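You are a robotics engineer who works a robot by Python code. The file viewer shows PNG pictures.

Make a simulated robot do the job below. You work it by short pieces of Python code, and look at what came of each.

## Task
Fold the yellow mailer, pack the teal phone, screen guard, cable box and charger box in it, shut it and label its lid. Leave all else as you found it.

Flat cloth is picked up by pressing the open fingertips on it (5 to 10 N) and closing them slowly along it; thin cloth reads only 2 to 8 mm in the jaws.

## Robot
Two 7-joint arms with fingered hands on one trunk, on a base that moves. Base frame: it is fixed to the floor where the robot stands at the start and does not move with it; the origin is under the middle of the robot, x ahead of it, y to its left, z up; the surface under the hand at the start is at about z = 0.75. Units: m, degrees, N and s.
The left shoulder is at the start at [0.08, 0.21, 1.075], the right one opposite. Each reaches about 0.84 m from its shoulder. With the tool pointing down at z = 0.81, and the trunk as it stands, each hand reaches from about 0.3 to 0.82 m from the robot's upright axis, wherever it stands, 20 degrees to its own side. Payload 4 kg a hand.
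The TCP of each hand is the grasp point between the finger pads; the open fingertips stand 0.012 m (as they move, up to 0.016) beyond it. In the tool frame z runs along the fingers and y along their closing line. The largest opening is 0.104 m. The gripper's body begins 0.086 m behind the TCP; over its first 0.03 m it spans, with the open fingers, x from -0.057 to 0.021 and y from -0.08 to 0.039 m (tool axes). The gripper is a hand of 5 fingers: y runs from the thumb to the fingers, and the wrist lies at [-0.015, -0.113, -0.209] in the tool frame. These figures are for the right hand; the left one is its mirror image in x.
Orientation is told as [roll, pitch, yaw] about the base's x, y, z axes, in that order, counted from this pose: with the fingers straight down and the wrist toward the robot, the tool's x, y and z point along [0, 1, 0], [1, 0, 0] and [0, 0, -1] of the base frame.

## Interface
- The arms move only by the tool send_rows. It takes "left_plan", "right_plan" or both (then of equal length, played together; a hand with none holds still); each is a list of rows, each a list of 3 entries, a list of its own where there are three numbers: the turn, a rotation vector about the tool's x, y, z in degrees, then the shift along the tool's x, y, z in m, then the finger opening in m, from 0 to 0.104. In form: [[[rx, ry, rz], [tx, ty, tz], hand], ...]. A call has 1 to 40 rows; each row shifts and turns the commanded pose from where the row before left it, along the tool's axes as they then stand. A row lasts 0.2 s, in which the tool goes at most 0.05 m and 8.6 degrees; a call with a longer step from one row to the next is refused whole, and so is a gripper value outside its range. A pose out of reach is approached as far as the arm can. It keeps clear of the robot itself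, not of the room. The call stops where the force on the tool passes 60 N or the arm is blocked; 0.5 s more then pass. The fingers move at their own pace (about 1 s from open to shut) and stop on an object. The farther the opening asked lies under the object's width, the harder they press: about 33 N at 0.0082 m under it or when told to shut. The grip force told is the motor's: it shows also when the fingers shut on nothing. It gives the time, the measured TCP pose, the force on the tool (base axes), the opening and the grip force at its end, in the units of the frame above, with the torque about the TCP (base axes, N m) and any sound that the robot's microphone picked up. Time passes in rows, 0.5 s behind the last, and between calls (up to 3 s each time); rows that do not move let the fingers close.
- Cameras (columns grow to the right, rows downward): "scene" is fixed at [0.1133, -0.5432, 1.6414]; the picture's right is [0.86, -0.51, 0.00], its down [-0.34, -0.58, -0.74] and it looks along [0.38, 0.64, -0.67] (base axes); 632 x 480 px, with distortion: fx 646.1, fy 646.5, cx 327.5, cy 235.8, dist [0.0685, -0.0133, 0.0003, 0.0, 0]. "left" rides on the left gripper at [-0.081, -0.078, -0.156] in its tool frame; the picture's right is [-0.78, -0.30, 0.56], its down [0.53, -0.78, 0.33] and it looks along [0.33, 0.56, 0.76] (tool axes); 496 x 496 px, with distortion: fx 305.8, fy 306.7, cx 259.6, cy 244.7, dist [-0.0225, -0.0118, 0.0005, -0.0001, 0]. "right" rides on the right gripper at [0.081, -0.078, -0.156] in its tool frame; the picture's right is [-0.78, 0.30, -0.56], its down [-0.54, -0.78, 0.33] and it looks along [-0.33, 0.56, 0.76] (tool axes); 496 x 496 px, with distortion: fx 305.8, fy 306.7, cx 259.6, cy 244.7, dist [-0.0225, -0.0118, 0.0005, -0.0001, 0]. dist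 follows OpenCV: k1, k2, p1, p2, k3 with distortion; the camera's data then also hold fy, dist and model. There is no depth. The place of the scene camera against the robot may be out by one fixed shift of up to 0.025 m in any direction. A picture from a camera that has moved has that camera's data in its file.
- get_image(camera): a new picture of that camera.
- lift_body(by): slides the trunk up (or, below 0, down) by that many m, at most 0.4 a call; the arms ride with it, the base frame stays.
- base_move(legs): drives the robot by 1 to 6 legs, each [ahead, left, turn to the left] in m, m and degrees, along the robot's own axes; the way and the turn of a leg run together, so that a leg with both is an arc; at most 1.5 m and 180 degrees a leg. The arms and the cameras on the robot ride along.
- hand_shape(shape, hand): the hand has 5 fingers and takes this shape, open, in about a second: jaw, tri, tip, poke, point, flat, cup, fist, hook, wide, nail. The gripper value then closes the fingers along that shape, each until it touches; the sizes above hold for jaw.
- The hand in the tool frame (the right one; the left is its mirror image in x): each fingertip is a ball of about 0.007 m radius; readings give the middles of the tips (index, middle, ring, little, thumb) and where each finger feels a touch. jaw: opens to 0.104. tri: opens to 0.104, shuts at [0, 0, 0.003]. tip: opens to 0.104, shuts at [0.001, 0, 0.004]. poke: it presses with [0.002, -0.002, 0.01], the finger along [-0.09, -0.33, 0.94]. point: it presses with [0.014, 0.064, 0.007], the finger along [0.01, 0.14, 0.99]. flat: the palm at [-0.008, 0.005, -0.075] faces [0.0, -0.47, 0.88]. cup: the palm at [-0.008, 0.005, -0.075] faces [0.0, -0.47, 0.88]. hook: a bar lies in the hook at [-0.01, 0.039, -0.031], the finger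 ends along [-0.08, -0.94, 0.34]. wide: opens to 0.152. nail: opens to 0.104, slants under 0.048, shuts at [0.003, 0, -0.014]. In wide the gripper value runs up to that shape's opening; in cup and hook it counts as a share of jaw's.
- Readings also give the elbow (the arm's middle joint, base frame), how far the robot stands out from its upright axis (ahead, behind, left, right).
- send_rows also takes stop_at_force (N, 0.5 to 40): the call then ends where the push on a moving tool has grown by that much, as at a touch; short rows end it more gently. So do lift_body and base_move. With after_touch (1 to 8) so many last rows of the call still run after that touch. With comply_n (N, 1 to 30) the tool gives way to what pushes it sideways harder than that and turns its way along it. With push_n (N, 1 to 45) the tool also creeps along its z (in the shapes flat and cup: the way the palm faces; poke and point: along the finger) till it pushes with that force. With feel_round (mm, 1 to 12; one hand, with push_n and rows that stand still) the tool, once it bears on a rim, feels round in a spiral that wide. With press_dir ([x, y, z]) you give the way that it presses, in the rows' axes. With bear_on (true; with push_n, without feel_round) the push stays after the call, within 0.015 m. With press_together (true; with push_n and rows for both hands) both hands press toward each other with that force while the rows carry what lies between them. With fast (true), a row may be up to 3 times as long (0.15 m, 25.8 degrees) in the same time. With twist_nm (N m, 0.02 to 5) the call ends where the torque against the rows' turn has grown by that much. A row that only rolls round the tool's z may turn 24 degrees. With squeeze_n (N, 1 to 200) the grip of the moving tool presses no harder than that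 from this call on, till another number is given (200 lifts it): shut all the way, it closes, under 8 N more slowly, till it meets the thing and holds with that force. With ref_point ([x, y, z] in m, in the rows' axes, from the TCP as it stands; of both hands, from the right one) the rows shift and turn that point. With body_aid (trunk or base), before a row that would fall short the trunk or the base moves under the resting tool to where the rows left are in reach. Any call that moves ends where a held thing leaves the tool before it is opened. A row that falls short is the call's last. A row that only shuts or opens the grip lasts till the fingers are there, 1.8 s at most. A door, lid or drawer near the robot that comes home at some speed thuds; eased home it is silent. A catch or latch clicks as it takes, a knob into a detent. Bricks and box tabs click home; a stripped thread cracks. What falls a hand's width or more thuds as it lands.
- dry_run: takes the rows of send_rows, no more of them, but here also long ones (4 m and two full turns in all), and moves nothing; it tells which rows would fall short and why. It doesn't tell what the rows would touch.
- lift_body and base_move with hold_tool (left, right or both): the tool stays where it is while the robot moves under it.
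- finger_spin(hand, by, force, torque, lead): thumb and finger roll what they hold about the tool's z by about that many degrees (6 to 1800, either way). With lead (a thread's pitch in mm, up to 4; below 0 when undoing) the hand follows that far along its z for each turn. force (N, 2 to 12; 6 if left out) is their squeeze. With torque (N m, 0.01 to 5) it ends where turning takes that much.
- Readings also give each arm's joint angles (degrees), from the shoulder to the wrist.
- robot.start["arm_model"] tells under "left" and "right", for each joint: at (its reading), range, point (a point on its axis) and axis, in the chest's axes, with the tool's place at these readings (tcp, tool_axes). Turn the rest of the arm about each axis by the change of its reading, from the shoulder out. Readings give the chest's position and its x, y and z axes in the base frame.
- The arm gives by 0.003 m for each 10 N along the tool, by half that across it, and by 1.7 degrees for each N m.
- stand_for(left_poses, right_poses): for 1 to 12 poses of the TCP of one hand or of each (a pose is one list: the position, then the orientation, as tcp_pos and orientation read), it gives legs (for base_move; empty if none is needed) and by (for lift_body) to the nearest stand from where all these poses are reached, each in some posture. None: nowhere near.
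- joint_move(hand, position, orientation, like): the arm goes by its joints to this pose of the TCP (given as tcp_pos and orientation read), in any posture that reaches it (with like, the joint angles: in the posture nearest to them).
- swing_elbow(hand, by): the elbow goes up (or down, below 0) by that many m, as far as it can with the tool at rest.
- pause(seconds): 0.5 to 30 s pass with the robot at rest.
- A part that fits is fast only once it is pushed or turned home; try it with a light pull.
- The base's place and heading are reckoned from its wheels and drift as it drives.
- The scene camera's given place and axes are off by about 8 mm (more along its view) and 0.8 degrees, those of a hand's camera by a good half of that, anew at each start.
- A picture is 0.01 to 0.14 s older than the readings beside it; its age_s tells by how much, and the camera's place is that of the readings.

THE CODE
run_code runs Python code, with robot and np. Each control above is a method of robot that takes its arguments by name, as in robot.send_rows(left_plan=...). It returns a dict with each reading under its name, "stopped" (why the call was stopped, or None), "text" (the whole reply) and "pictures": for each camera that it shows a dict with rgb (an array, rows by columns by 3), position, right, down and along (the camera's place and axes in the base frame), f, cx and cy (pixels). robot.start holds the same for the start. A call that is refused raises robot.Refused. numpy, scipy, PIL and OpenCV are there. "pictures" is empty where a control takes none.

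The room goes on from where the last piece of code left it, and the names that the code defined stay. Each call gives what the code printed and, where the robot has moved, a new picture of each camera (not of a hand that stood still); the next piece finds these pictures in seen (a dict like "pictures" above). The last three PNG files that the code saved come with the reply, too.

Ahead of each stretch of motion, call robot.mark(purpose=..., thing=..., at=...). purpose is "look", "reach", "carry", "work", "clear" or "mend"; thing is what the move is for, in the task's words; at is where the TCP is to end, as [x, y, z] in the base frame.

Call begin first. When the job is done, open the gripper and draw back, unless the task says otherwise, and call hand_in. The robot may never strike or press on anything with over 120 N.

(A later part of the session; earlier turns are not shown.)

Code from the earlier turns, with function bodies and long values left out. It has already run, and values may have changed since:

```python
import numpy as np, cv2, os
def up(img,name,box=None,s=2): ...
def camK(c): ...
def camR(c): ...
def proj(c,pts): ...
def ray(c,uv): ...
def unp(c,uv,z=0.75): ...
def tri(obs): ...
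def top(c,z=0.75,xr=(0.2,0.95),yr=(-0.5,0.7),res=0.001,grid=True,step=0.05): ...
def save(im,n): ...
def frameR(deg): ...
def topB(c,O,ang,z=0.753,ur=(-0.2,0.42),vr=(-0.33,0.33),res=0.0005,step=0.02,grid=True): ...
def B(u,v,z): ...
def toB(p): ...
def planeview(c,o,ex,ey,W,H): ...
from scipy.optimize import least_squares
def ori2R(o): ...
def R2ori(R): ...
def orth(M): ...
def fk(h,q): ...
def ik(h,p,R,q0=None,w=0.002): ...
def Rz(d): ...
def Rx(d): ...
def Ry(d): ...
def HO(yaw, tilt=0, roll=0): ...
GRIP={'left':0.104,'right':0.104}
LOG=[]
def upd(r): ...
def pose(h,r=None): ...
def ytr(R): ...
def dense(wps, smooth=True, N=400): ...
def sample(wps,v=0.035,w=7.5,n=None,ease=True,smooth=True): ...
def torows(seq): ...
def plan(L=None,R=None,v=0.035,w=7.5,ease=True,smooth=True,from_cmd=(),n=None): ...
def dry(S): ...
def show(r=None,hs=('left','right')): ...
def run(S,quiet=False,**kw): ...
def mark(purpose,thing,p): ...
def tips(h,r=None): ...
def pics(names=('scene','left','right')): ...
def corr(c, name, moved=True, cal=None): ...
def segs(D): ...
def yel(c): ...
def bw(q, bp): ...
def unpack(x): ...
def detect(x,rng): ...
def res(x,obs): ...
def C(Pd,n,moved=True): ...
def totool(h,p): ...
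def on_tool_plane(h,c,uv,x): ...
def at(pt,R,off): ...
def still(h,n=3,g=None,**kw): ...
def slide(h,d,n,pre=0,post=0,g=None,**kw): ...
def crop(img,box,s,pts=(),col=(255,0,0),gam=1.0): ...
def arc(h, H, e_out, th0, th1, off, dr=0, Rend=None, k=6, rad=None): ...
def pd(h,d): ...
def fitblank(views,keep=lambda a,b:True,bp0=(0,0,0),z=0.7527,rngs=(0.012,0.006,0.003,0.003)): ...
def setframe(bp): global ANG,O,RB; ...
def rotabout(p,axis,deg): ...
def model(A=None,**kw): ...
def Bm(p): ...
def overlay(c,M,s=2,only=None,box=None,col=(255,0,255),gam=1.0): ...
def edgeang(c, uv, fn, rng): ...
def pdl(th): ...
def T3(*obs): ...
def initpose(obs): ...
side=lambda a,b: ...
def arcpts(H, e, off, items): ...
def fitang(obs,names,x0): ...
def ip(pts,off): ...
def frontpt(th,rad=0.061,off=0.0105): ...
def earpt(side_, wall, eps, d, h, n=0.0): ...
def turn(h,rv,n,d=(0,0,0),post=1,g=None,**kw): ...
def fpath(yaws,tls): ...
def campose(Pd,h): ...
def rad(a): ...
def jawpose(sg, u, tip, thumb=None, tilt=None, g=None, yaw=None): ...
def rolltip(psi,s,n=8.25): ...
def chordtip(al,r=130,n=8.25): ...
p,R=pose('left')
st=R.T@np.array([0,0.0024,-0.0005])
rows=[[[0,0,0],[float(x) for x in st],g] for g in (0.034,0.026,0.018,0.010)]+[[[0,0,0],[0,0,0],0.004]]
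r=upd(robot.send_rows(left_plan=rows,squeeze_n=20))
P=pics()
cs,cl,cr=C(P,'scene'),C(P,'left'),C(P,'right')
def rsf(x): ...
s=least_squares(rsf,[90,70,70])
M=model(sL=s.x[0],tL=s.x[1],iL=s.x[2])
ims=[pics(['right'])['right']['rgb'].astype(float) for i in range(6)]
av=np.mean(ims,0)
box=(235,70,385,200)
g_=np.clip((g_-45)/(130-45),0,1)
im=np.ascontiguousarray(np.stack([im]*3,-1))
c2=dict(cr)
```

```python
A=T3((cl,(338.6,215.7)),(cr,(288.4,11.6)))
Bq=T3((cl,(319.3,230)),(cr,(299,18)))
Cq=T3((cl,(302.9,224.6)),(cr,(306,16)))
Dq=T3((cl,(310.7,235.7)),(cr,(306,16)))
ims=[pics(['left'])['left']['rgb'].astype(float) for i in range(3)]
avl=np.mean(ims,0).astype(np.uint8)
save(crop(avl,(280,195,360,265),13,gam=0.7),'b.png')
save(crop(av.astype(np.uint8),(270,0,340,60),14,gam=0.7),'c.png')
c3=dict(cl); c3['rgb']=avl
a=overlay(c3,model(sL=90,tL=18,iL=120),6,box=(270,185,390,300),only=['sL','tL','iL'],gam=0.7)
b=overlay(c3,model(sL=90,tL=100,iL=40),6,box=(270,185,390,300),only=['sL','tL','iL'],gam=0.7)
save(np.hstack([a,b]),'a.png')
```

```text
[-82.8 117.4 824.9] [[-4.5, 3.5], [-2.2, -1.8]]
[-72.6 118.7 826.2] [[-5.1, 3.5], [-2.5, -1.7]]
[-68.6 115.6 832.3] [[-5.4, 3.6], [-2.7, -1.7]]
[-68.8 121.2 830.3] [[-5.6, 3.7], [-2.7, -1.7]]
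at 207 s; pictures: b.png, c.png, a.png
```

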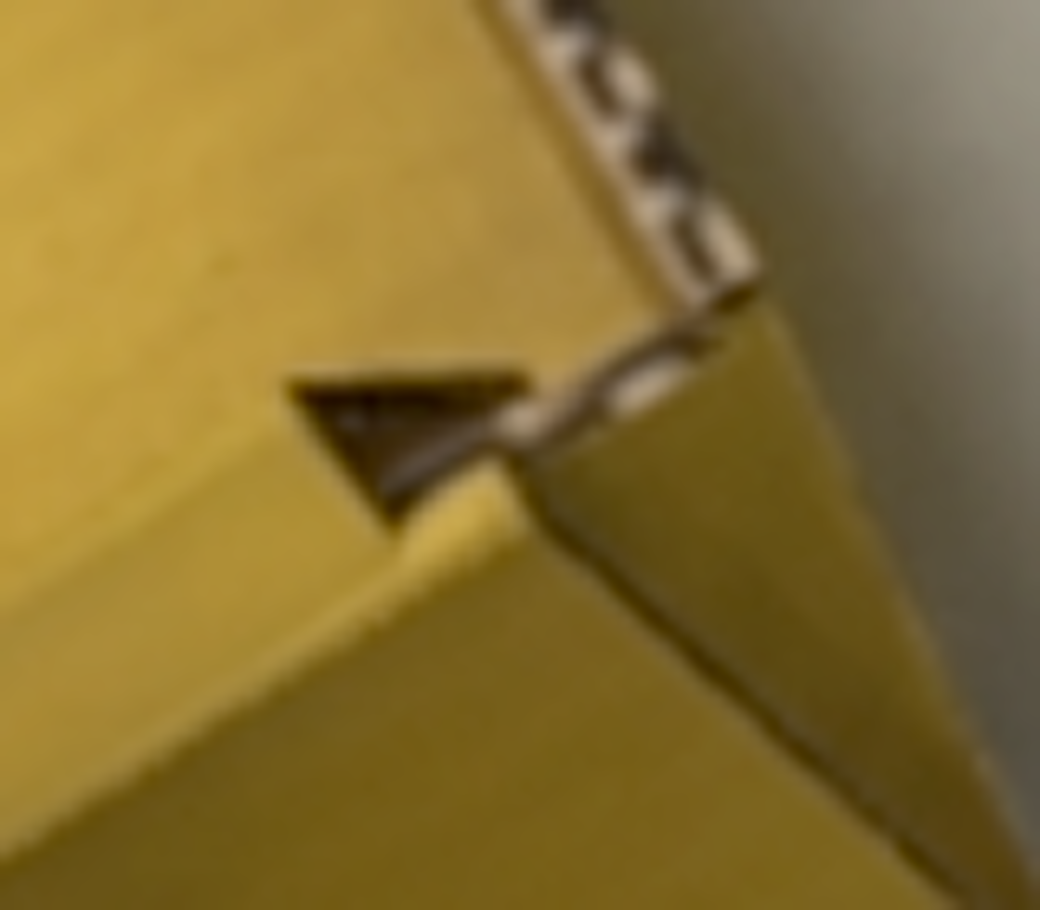

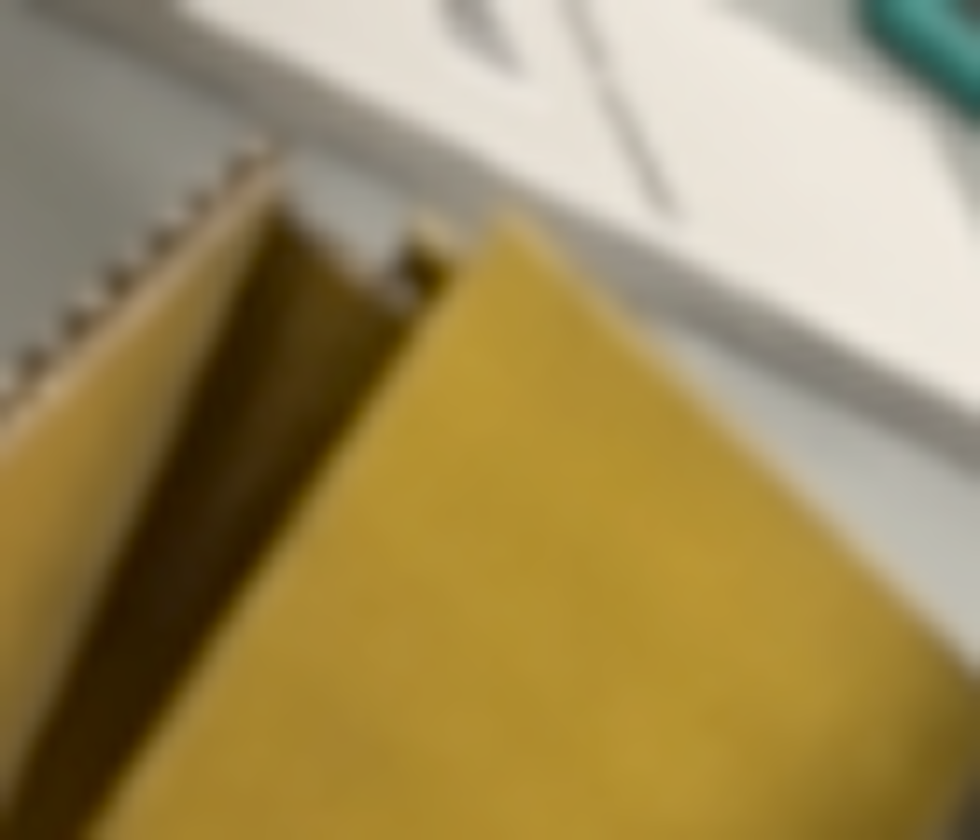

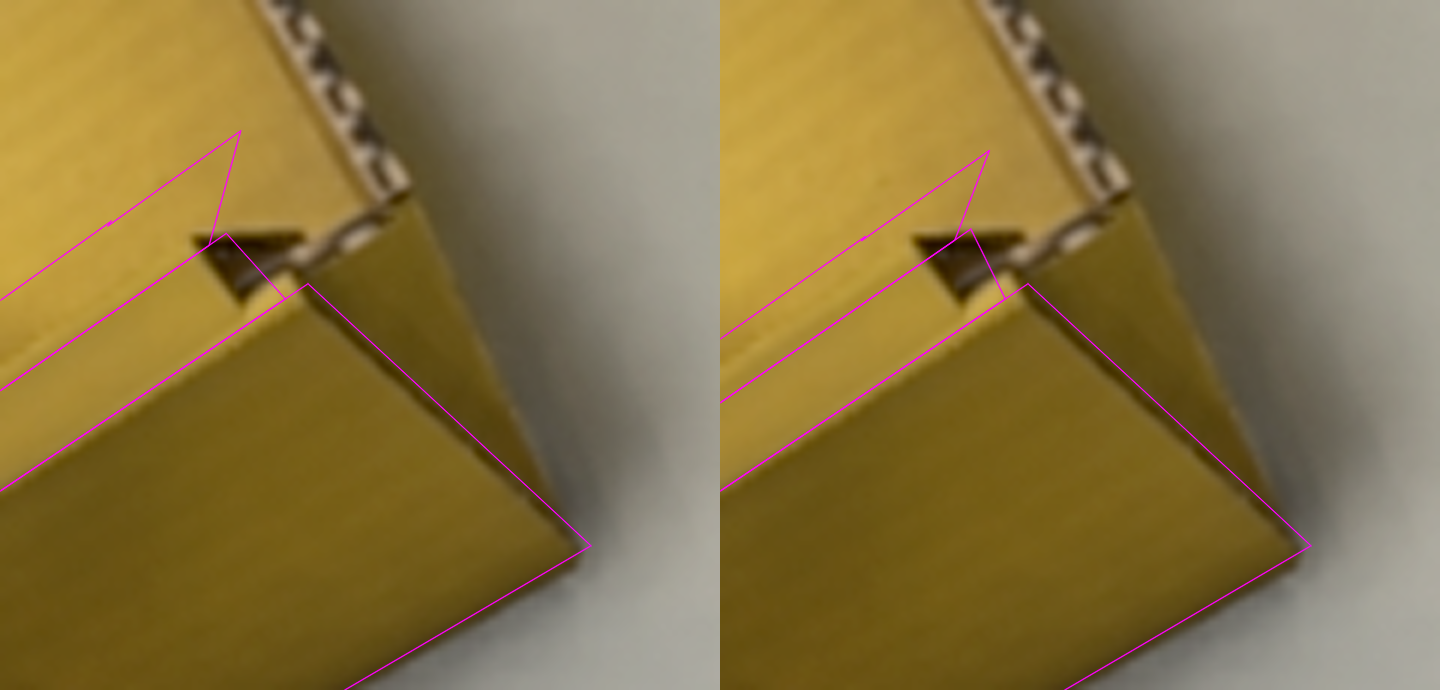

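```python
z3=[0,0,0]
mark('work','yellow mailer',(-0.011,0.113,0.784))
r=upd(robot.send_rows(left_plan=[[z3,z3,0.046],[z3,z3,0.0]],squeeze_n=200)); LOG.append(r); GRIP['left']=0.0; show()
print(tips('left')*1000)
P=pics(); cs,cl,cr=C(P,'scene'),C(P,'left'),C(P,'right')
M=model(sL=90,tL=90,iL=85)
save(overlay(cl,M,2),'b.png'); save(overlay(cr,M,4,box=(220,0,450,200)),'c.png')
```

```text
t 210.9 stopped: None
left p [-12.4 112.5 783.2] ytr [-90.8   0.5   0. ] F [0.1 2.6 0.3] M [-0.01 -0.01 -0.12] g 0.031 33.3 q [ 42  24 -56  82  57 -92 -83] elb [-0.29  0.26  0.94]
right p [  12.6 -108.2  774.7] ytr [93.2  0.4  3.4] F [-0.4 -0.3 32.5] M [ 0.03 -0.49  0.11] g 0.0 33.0 q [ 10  11  -8  86  39 -96 -81] elb [-0.25 -0.26  0.92]
   >> left_mean force: [0.56, -2.04, 0.91]
   >> left_touch: [[-0.0064, 0.025, 0.006], [0.0113, 0.0251, 0.0063], [0.0282, 0.0229, 0.002], -, [-0.0006, -0.0074, 0.0027]]
   >> right_mean force: [0.31, 0.82, 31.71]
   >> right_still pressing with: 32
   >> right_touch: [[0.0063, -0.0008, 0.0039], [-0.0098, -0.0026, 0.002], [-0.0273, -0.0031, -0.0013], [-0.0558, 0.0162, -0.0531], [0.0, -0.0052, 0.0021]]
   >> left joints allow a turn about the tool's z of: [130.0, -200.0]
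[[-18.43436469  83.07015956 779.5575813 ]
 [ -1.93572303  82.85835575 780.25755464]
 [ 15.18158558  84.05590402 782.94523469]
 [ 29.99620472  85.06501516 794.93517857]
 [-11.59313411 124.00625226 781.99968673]]
at 211 s; pictures: scene, left, b.png, c.png
```

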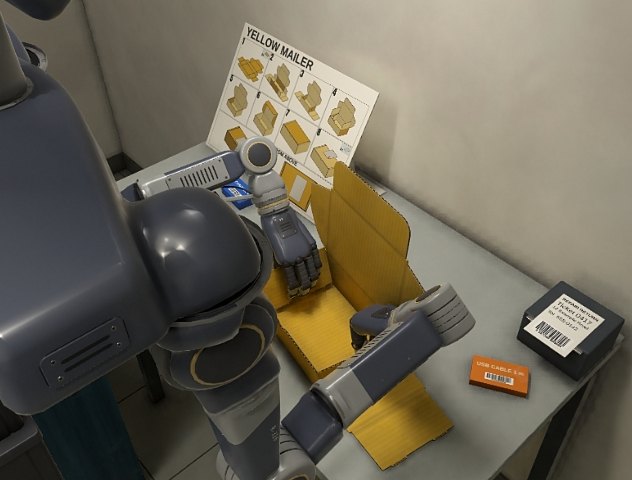

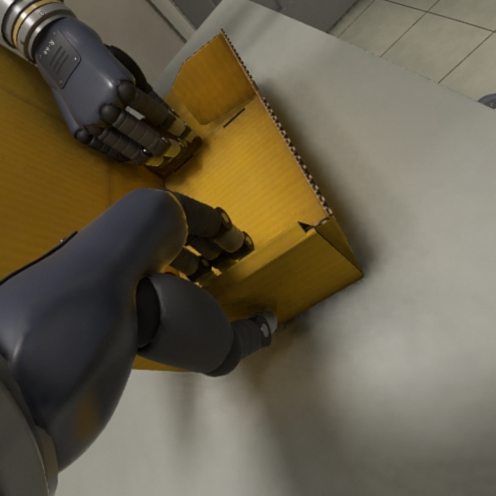

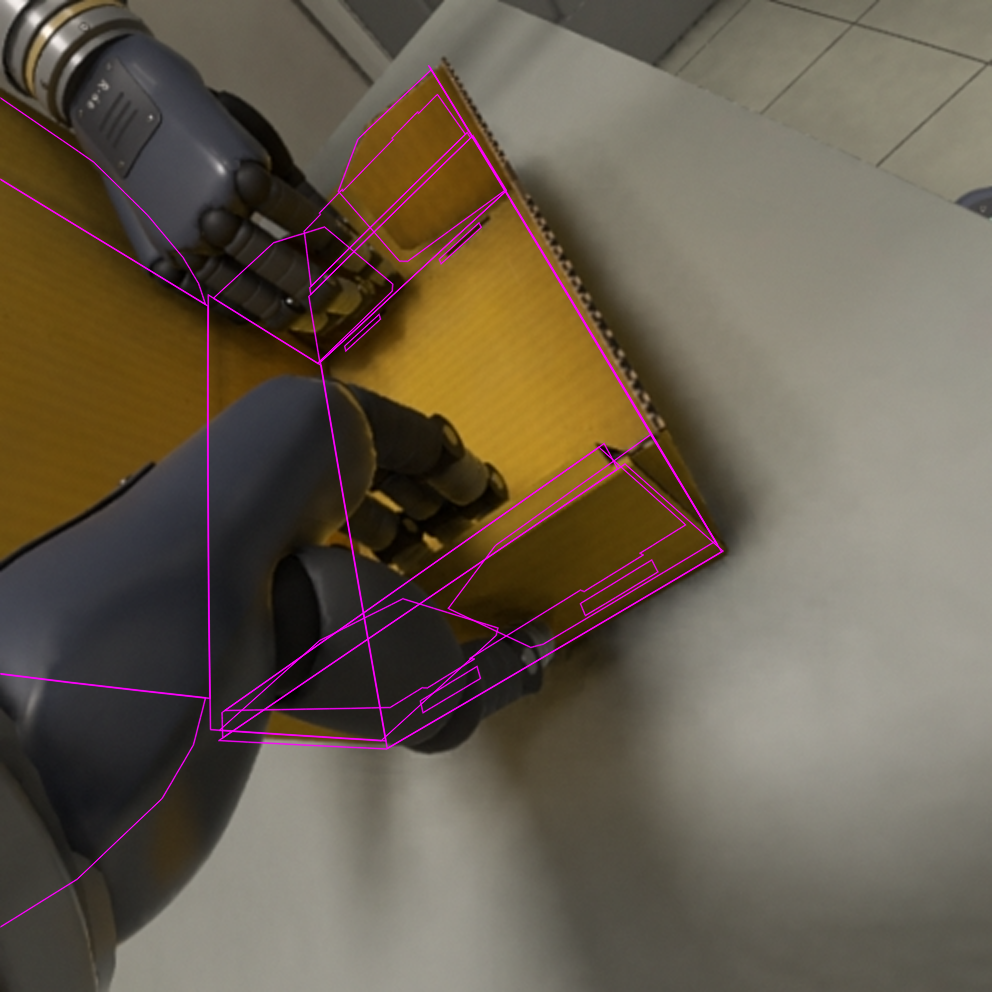

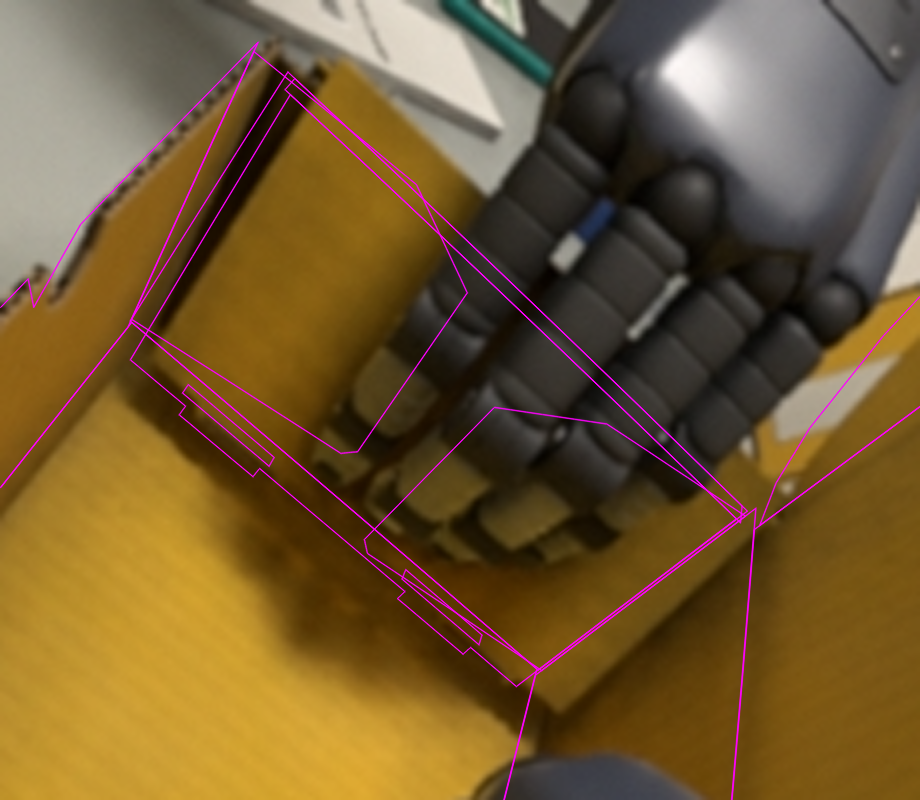

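```python
def avg(n,k=3):
    ps=[pics([n]) for i in range(k)]
    c=dict(C(ps[-1],n)); c['rgb']=np.mean([p[n]['rgb'].astype(float) for p in ps],0).astype(np.uint8); return c
cs,cl,cr=avg('scene'),avg('left'),avg('right')
M=model(sL=90,tL=90,iL=67)
a=crop(cs['rgb'],(265,235,355,325),8,gam=0.7); b=overlay(cs,M,8,box=(265,235,355,325),only=['sL','tL','iL','ebL','base'],gam=0.7)
save(np.hstack([a,b]),'a.png')
a=crop(cl['rgb'],(270,185,380,295),7,gam=0.7); b=overlay(cl,M,7,box=(270,185,380,295),only=['sL','tL','iL'],gam=0.7)
save(np.hstack([a,b]),'b.png')
save(crop(cr['rgb'],(230,0,450,210),5,gam=0.6),'c.png')
```

```text
at 211 s; pictures: a.png, b.png, c.png
```

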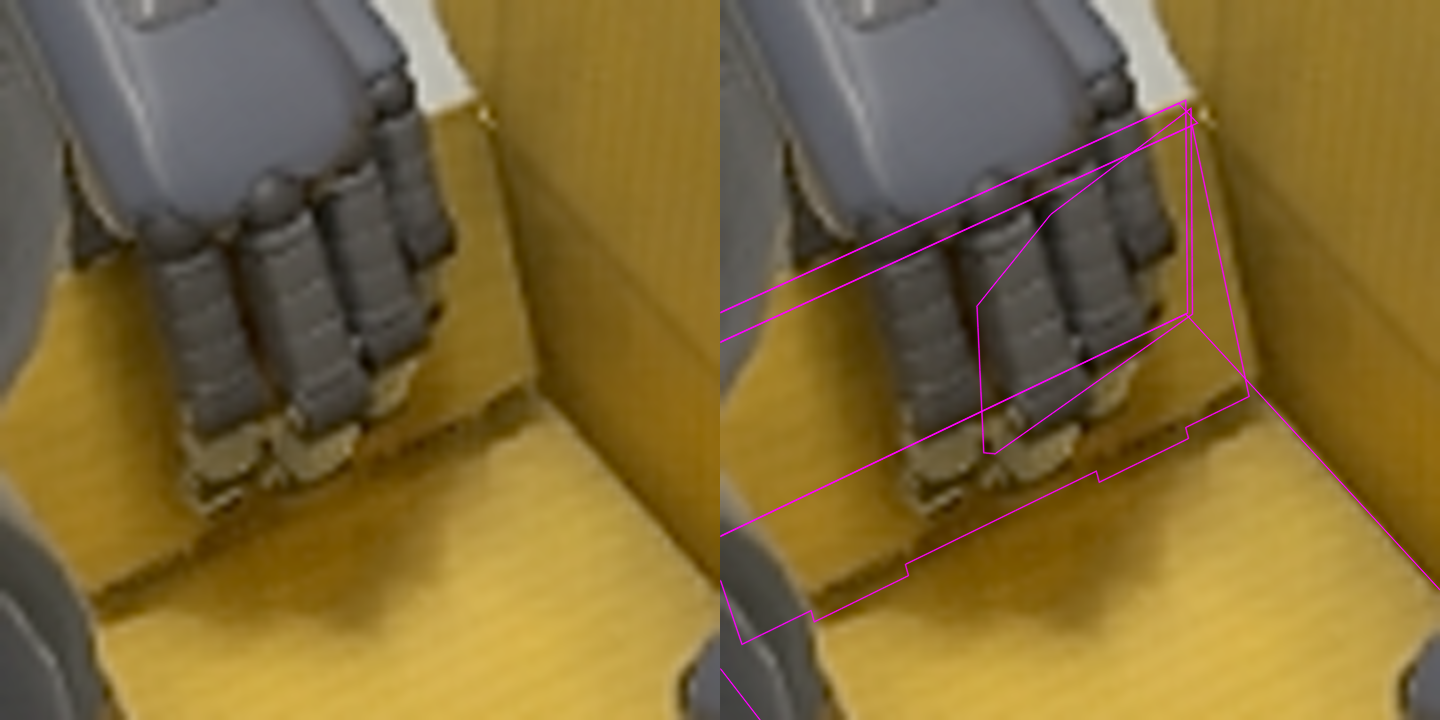

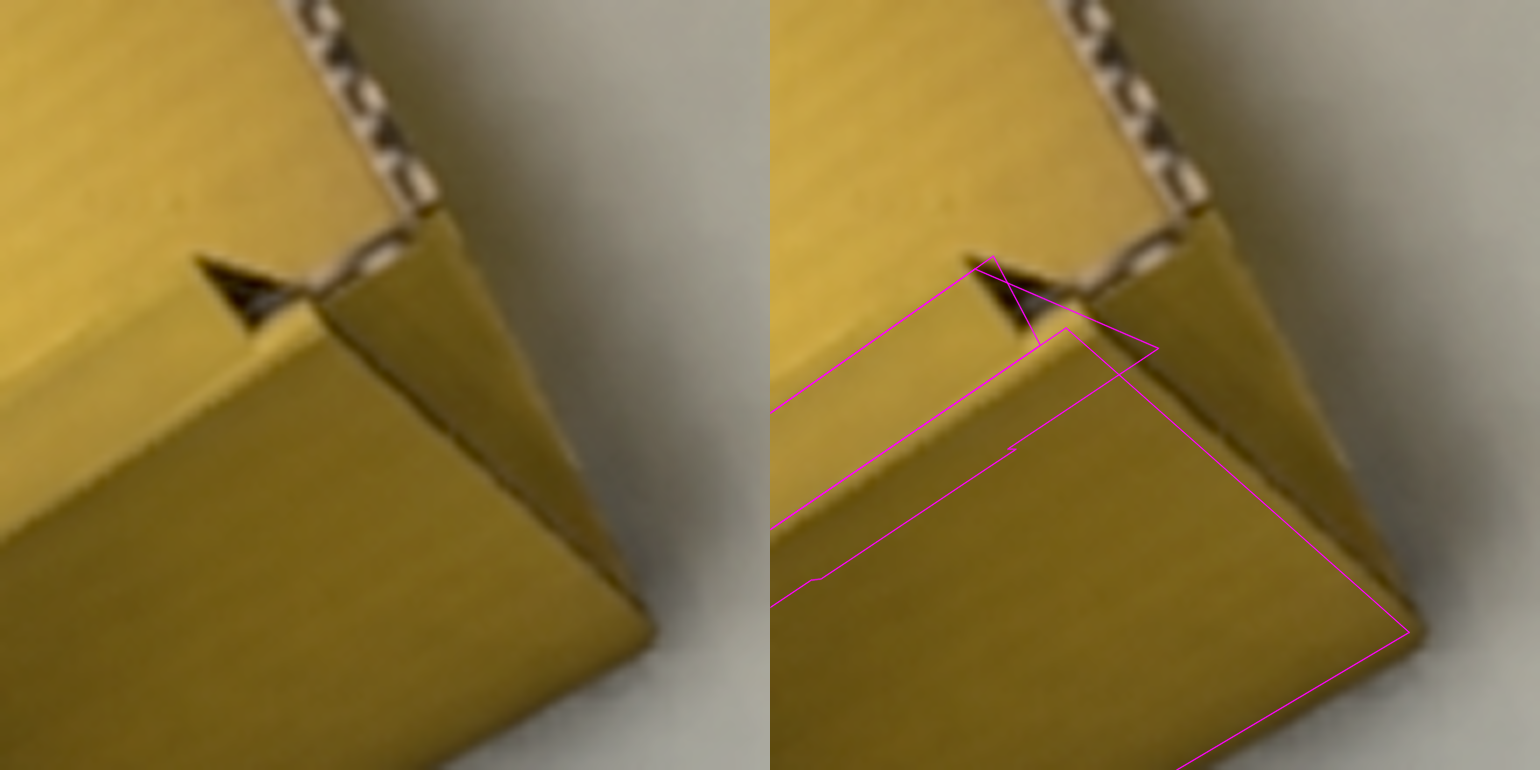

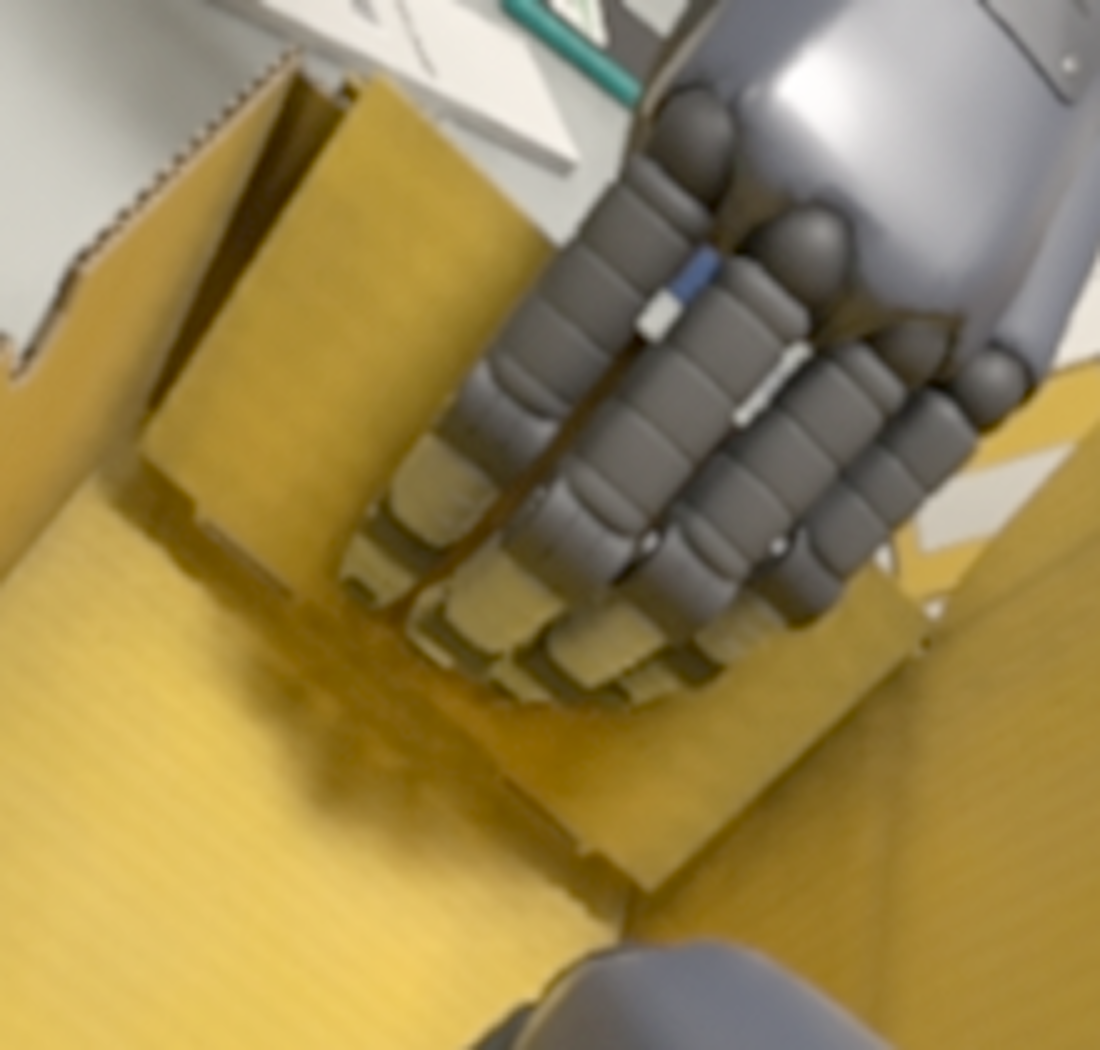

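```python
mark('mend','yellow mailer',(0.013,-0.108,0.779))
r=upd(robot.send_rows(left_plan=[[z3,z3,0.038]])); LOG.append(r); GRIP['left']=0.038; show(r,('left',))
r=still('right',8,g=0.0,push_n=2,press_dir=pd('right',(0,0,-1)))
show()
P=pics(); cs,cl,cr=C(P,'scene'),C(P,'left'),C(P,'right')
M=model(sL=90,tL=90,iL=60)
save(overlay(cs,M,4,box=(250,140,440,400)),'a.png'); save(overlay(cl,M,2),'b.png')
```

```text
t 212.0 stopped: None
left p [-11.9 110.4 785.4] ytr [-90.7   0.7   0. ] F [-0.  -0.6  0.1] M [-0.06 -0.01 -0.01] g 0.0394 0.0 q [ 42  23 -56  82  57 -92 -83] elb [-0.29  0.26  0.95]
   >> left_mean force: [0.06, 1.37, 0.24]
   >> left_touch: [[-0.0054, 0.0273, 0.0063], [0.0106, 0.0273, 0.0064], -, -, [0.0001, -0.0092, 0.0018]]
   >> right_mean force: [0.2, 0.49, 31.95]
   >> right_still pressing with: 32
   >> right_touch: [[0.0061, -0.0014, 0.0049], [-0.0102, -0.0021, 0.0019], [-0.0269, -0.0026, -0.0014], [-0.056, 0.0159, -0.0526], [-0.0007, -0.0044, 0.0028]]
   >> left joints allow a turn about the tool's z of: [130.0, -200.0]
t 214.1 stopped: None
right p [  10.2 -109.6  778.6] ytr [93.2 -0.3  4.7] F [1.1 1.3 1.7] M [ 0.11 -0.12  0.09] g 0.0 33.0 q [ 10  11  -8  87  39 -98 -80] elb [-0.24 -0.26  0.93]
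   >> left_mean force: [-0.17, 0.46, 0.64]
   >> left_touch: [[-0.0062, 0.0251, 0.0075], [0.011, 0.0256, 0.0064], [0.0282, 0.0229, 0.0034], -, [0.0003, -0.0102, 0.0018]]
   >> right_mean force: [1.17, 0.69, 6.6]
   >> right_touch: [[0.0056, -0.0007, 0.0036], [-0.0128, -0.0015, 0.0007], [-0.0271, -0.003, -0.0016], [-0.0407, -0.0035, -0.0121], [-0.0003, -0.0047, 0.0017]]
   >> right joints allow a turn about the tool's z of: [160.0, -140.0]
t 214.1 stopped: None
left p [-10.3 109.1 785.5] ytr [-90.8   0.7   0. ] F [ 0.6 -0.1  1.5] M [-0.04 -0.04 -0.04] g 0.037 0.8 q [ 42  23 -56  83  57 -92 -83] elb [-0.29  0.26  0.95]
right p [  10.2 -109.6  778.6] ytr [93.2 -0.3  4.7] F [1.1 1.3 1.7] M [ 0.11 -0.12  0.09] g 0.0 33.0 q [ 10  11  -8  87  39 -98 -80] elb [-0.24 -0.26  0.93]
   >> left_mean force: [-0.17, 0.46, 0.64]
   >> left_touch: [[-0.0062, 0.0251, 0.0075], [0.011, 0.0256, 0.0064], [0.0282, 0.0229, 0.0034], -, [0.0003, -0.0102, 0.0018]]
   >> right_mean force: [1.17, 0.69, 6.6]
   >> right_touch: [[0.0056, -0.0007, 0.0036], [-0.0128, -0.0015, 0.0007], [-0.0271, -0.003, -0.0016], [-0.0407, -0.0035, -0.0121], [-0.0003, -0.0047, 0.0017]]
   >> right joints allow a turn about the tool's z of: [160.0, -140.0]
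at 214 s; pictures: scene, left, a.png, b.png
```

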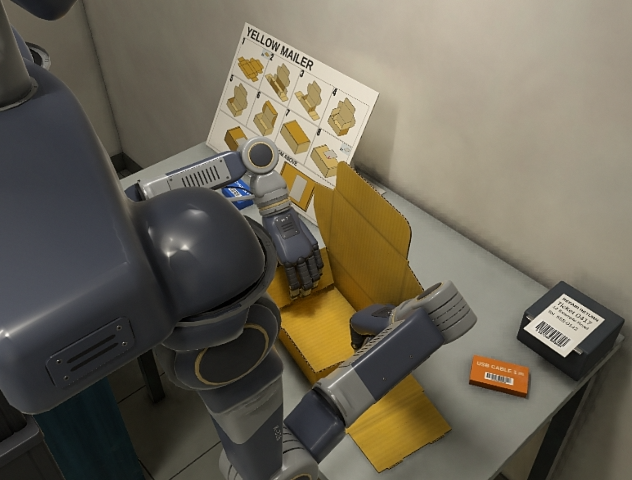

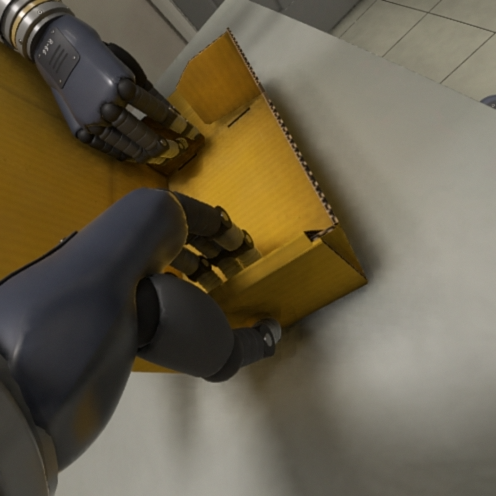

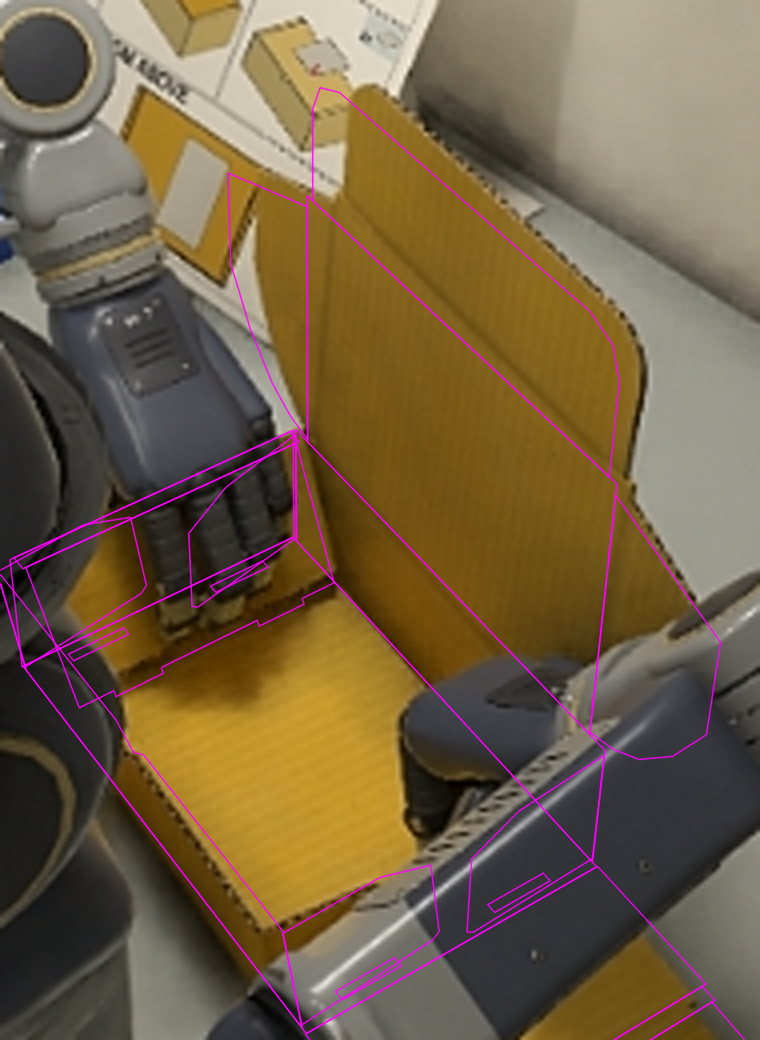

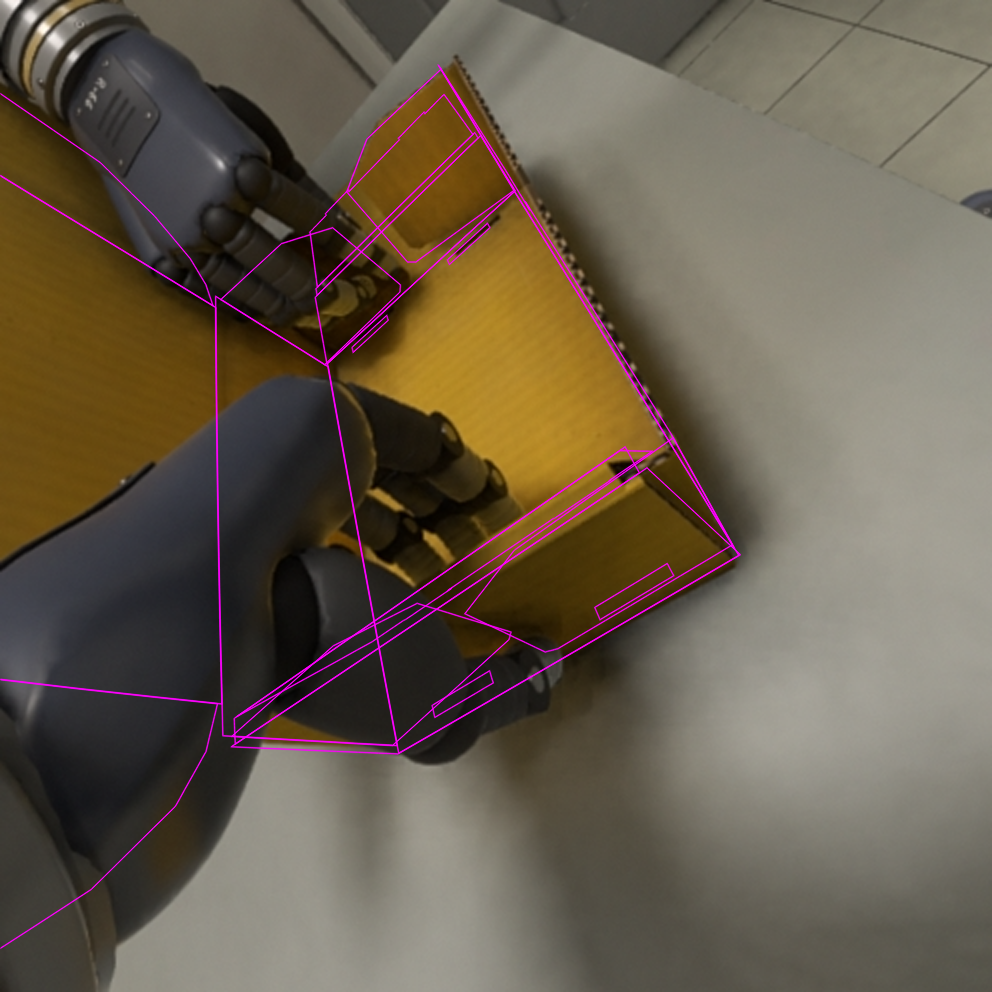

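```python
r=slide('right',(0.001,0,0.003),2,g=0.0)
mark('work','yellow mailer',(-0.011,0.113,0.785))
p,R=pose('left'); st=[float(x) for x in R.T@np.array([0,0.0015,0.0005])]
r=upd(robot.send_rows(left_plan=[[z3,st,0.028],[z3,st,0.015],[z3,z3,0.0]],squeeze_n=200)); LOG.append(r); GRIP['left']=0.0; show()
print(tips('left')*1000)
P=pics(); cs,cl,cr=C(P,'scene'),C(P,'left'),C(P,'right')
M=model(sL=90,tL=90,iL=88)
save(overlay(cs,M,4,box=(250,140,440,400)),'a.png'); save(overlay(cl,M,2),'b.png'); save(crop(cr['rgb'],(230,0,450,210),5,gam=0.6),'c.png')
```

```text
t 215.3 stopped: None
right p [  10.2 -110.5  780.4] ytr [93.3 -0.3  4.9] F [0.7 2.2 0. ] M [0.05 0.03 0.04] g 0.0 32.5 q [ 10  11  -8  87  39 -98 -80] elb [-0.25 -0.26  0.92]
   >> left_touch: [[-0.0066, 0.0246, 0.0061], [0.0115, 0.025, 0.0072], [0.0273, 0.0241, 0.003], -, -]
   >> right_touch: [[0.006, -0.0018, 0.0041], [-0.0095, -0.0013, 0.0022], [-0.0264, -0.0031, 0.0006], [-0.0398, -0.0047, -0.0136], [0.0012, -0.0047, 0.0017]]
   >> right joints allow a turn about the tool's z of: [160.0, -140.0]
t 217.2 stopped: None
left p [-12.3 112.8 785.8] ytr [-90.8   0.6  -0.1] F [-0.8  1.6 -0.3] M [ 0.01  0.02 -0.07] g 0.0295 18.1 q [ 43  23 -56  83  57 -92 -83] elb [-0.29  0.26  0.94]
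right p [   8.8 -112.3  779.5] ytr [93.2 -0.2  4.8] F [-0.  -0.1  1.2] M [ 0.08 -0.02 -0.04] g 0.0 33.1 q [ 10  11  -8  87  39 -98 -80] elb [-0.25 -0.26  0.92]
   >> left_touch: [[-0.0049, 0.0193, 0.0048], [0.0113, 0.0212, 0.0054], [0.0276, 0.0206, 0.0016], -, [-0.0011, -0.0046, 0.0007]]
   >> right_touch: [[0.0065, -0.0014, 0.0034], [-0.0058, -0.0025, 0.0021], [-0.0259, -0.0024, -0.0002], -, [0.0011, -0.0051, 0.0021]]
   >> left joints allow a turn about the tool's z of: [130.0, -200.0]
[[-18.26763361  87.46858037 783.27591441]
 [ -1.57609709  86.83837609 782.35100846]
 [ 15.24201579  87.55890369 786.41203289]
 [ 29.6686208   87.98645237 797.68102885]
 [-11.89614172 122.90327155 784.5937734 ]]
at 217 s; pictures: scene, left, a.png, b.png, c.png
```

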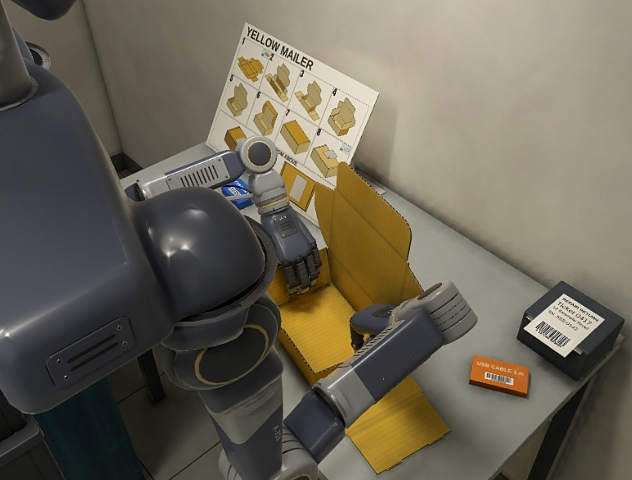

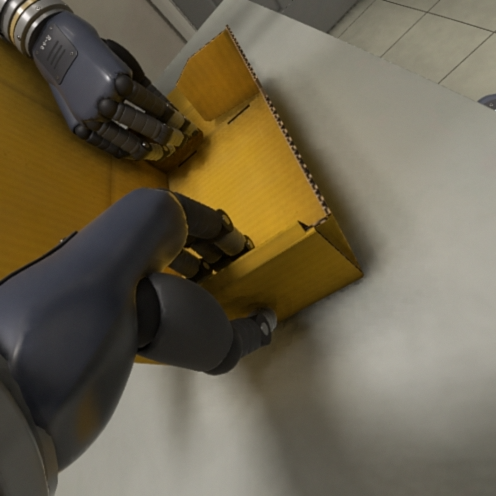

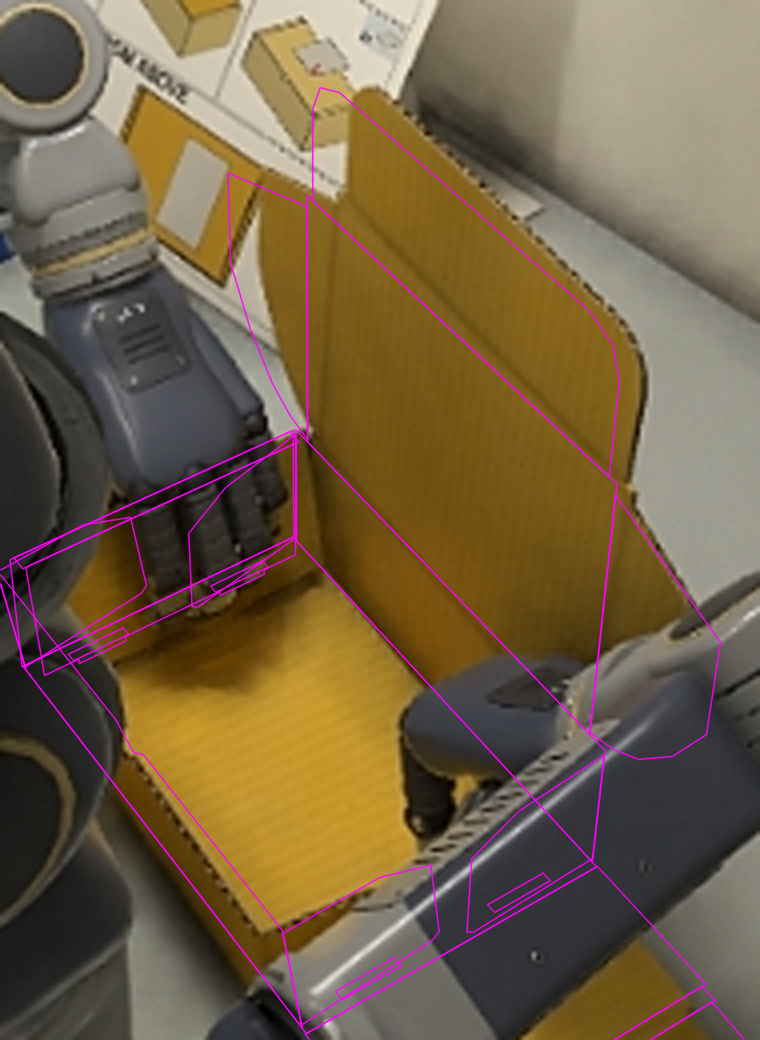

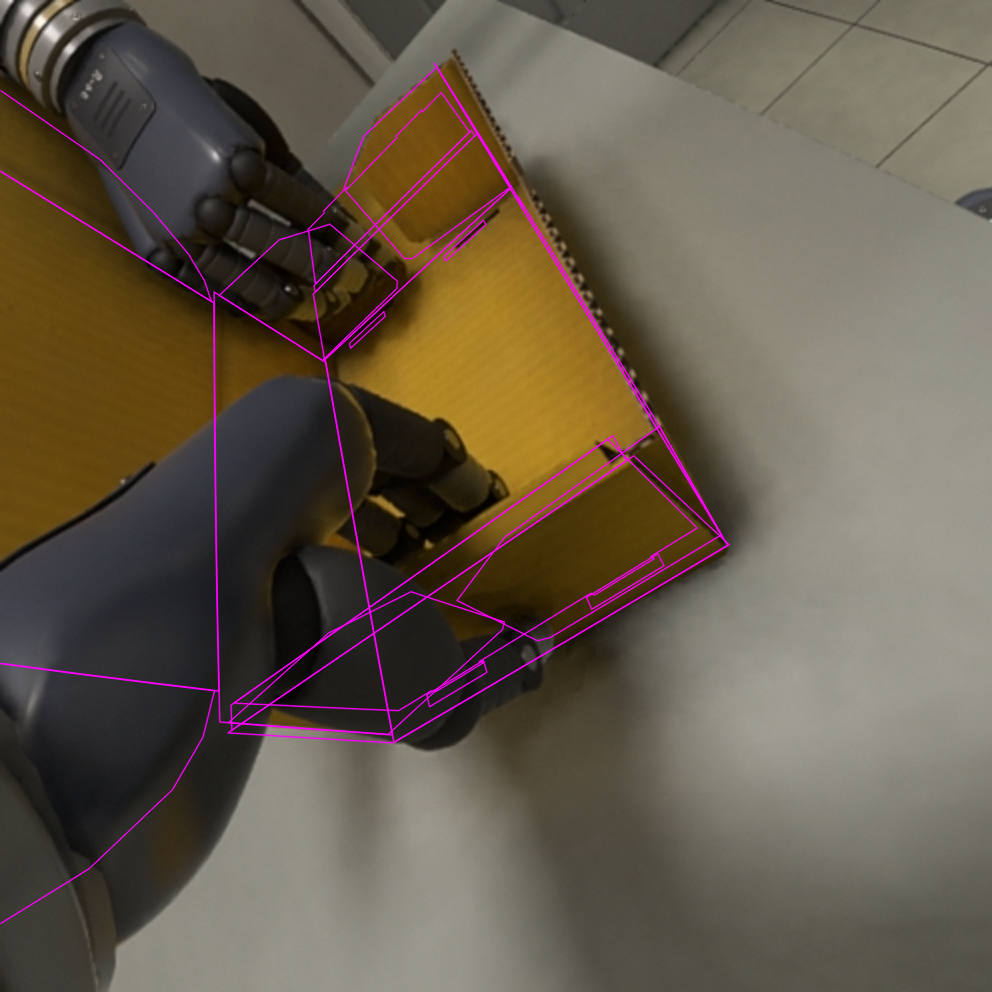

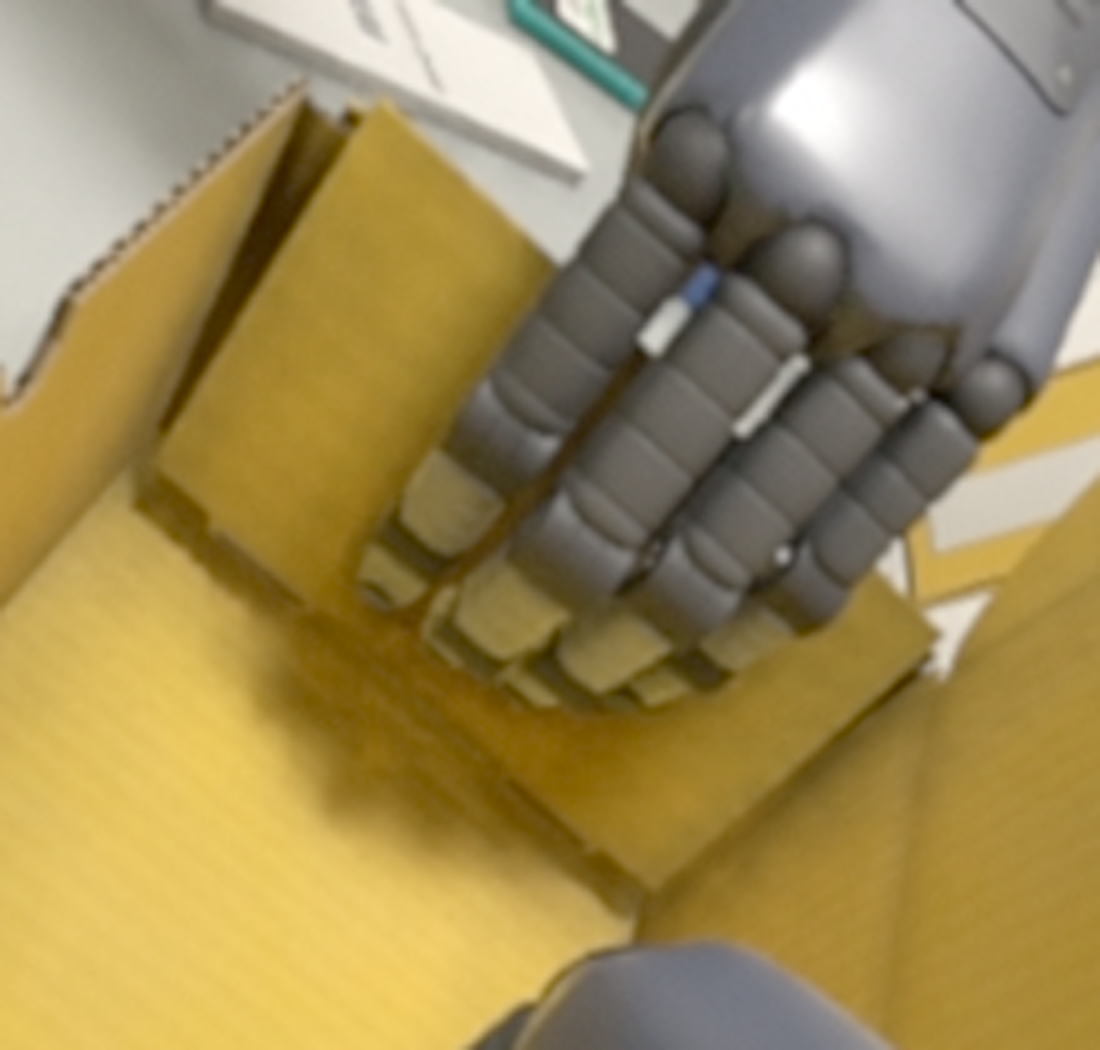

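```python
r=upd(robot.pause(seconds=0.6)); show()
print(tips('left')*1000)
cs,cl,cr=avg('scene'),avg('left'),avg('right')
M=model(sL=90,tL=90,iL=72)
a=crop(cs['rgb'],(265,235,355,325),8,gam=0.7); b=overlay(cs,M,8,box=(265,235,355,325),only=['sL','tL','iL','ebL','base'],gam=0.7)
save(np.hstack([a,b]),'a.png')
a=crop(cl['rgb'],(270,185,380,295),7,gam=0.7); b=overlay(cl,M,7,box=(270,185,380,295),only=['sL','tL','iL'],gam=0.7)
save(np.hstack([a,b]),'b.png')
save(crop(cr['rgb'],(240,70,390,200),7,gam=0.6),'c.png')
```

```text
t 217.8 stopped: None
left p [-12.3 112.8 785.8] ytr [-90.8   0.6  -0.1] F [-0.6  1.7 -0.2] M [ 0.03  0.04 -0.07] g 0.0257 22.9 q [ 43  23 -56  83  57 -92 -83] elb [-0.29  0.26  0.95]
right p [   8.3 -112.5  779.5] ytr [93.2 -0.4  5. ] F [ 0.9 -1.2  1.4] M [ 0.11 -0.03 -0.04] g 0.0 33.2 q [ 10  11  -8  87  39 -99 -80] elb [-0.25 -0.26  0.93]
   >> left_mean force: [-0.71, 0.92, -0.13]
   >> left_touch: [[-0.0047, 0.0186, 0.005], [0.0102, 0.0194, 0.0052], [0.0267, 0.0194, 0.0006], -, [-0.0009, -0.0041, 0.001]]
   >> right_mean force: [0.83, -0.78, 1.17]
   >> right_touch: [[0.0058, -0.001, 0.0044], [-0.0071, -0.0021, 0.0017], [-0.0275, -0.0033, 0.0], -, [0.0012, -0.0051, 0.0017]]
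[[-18.64118156  89.65893097 781.85365347]
 [ -1.55176332  88.54858243 783.33315007]
 [ 14.4535979   88.55993865 785.50300801]
 [ 30.88511468  89.174591   798.06634589]
 [-12.51797141 121.30725471 784.21159794]]
at 218 s; pictures: scene, left, a.png, b.png, c.png
```

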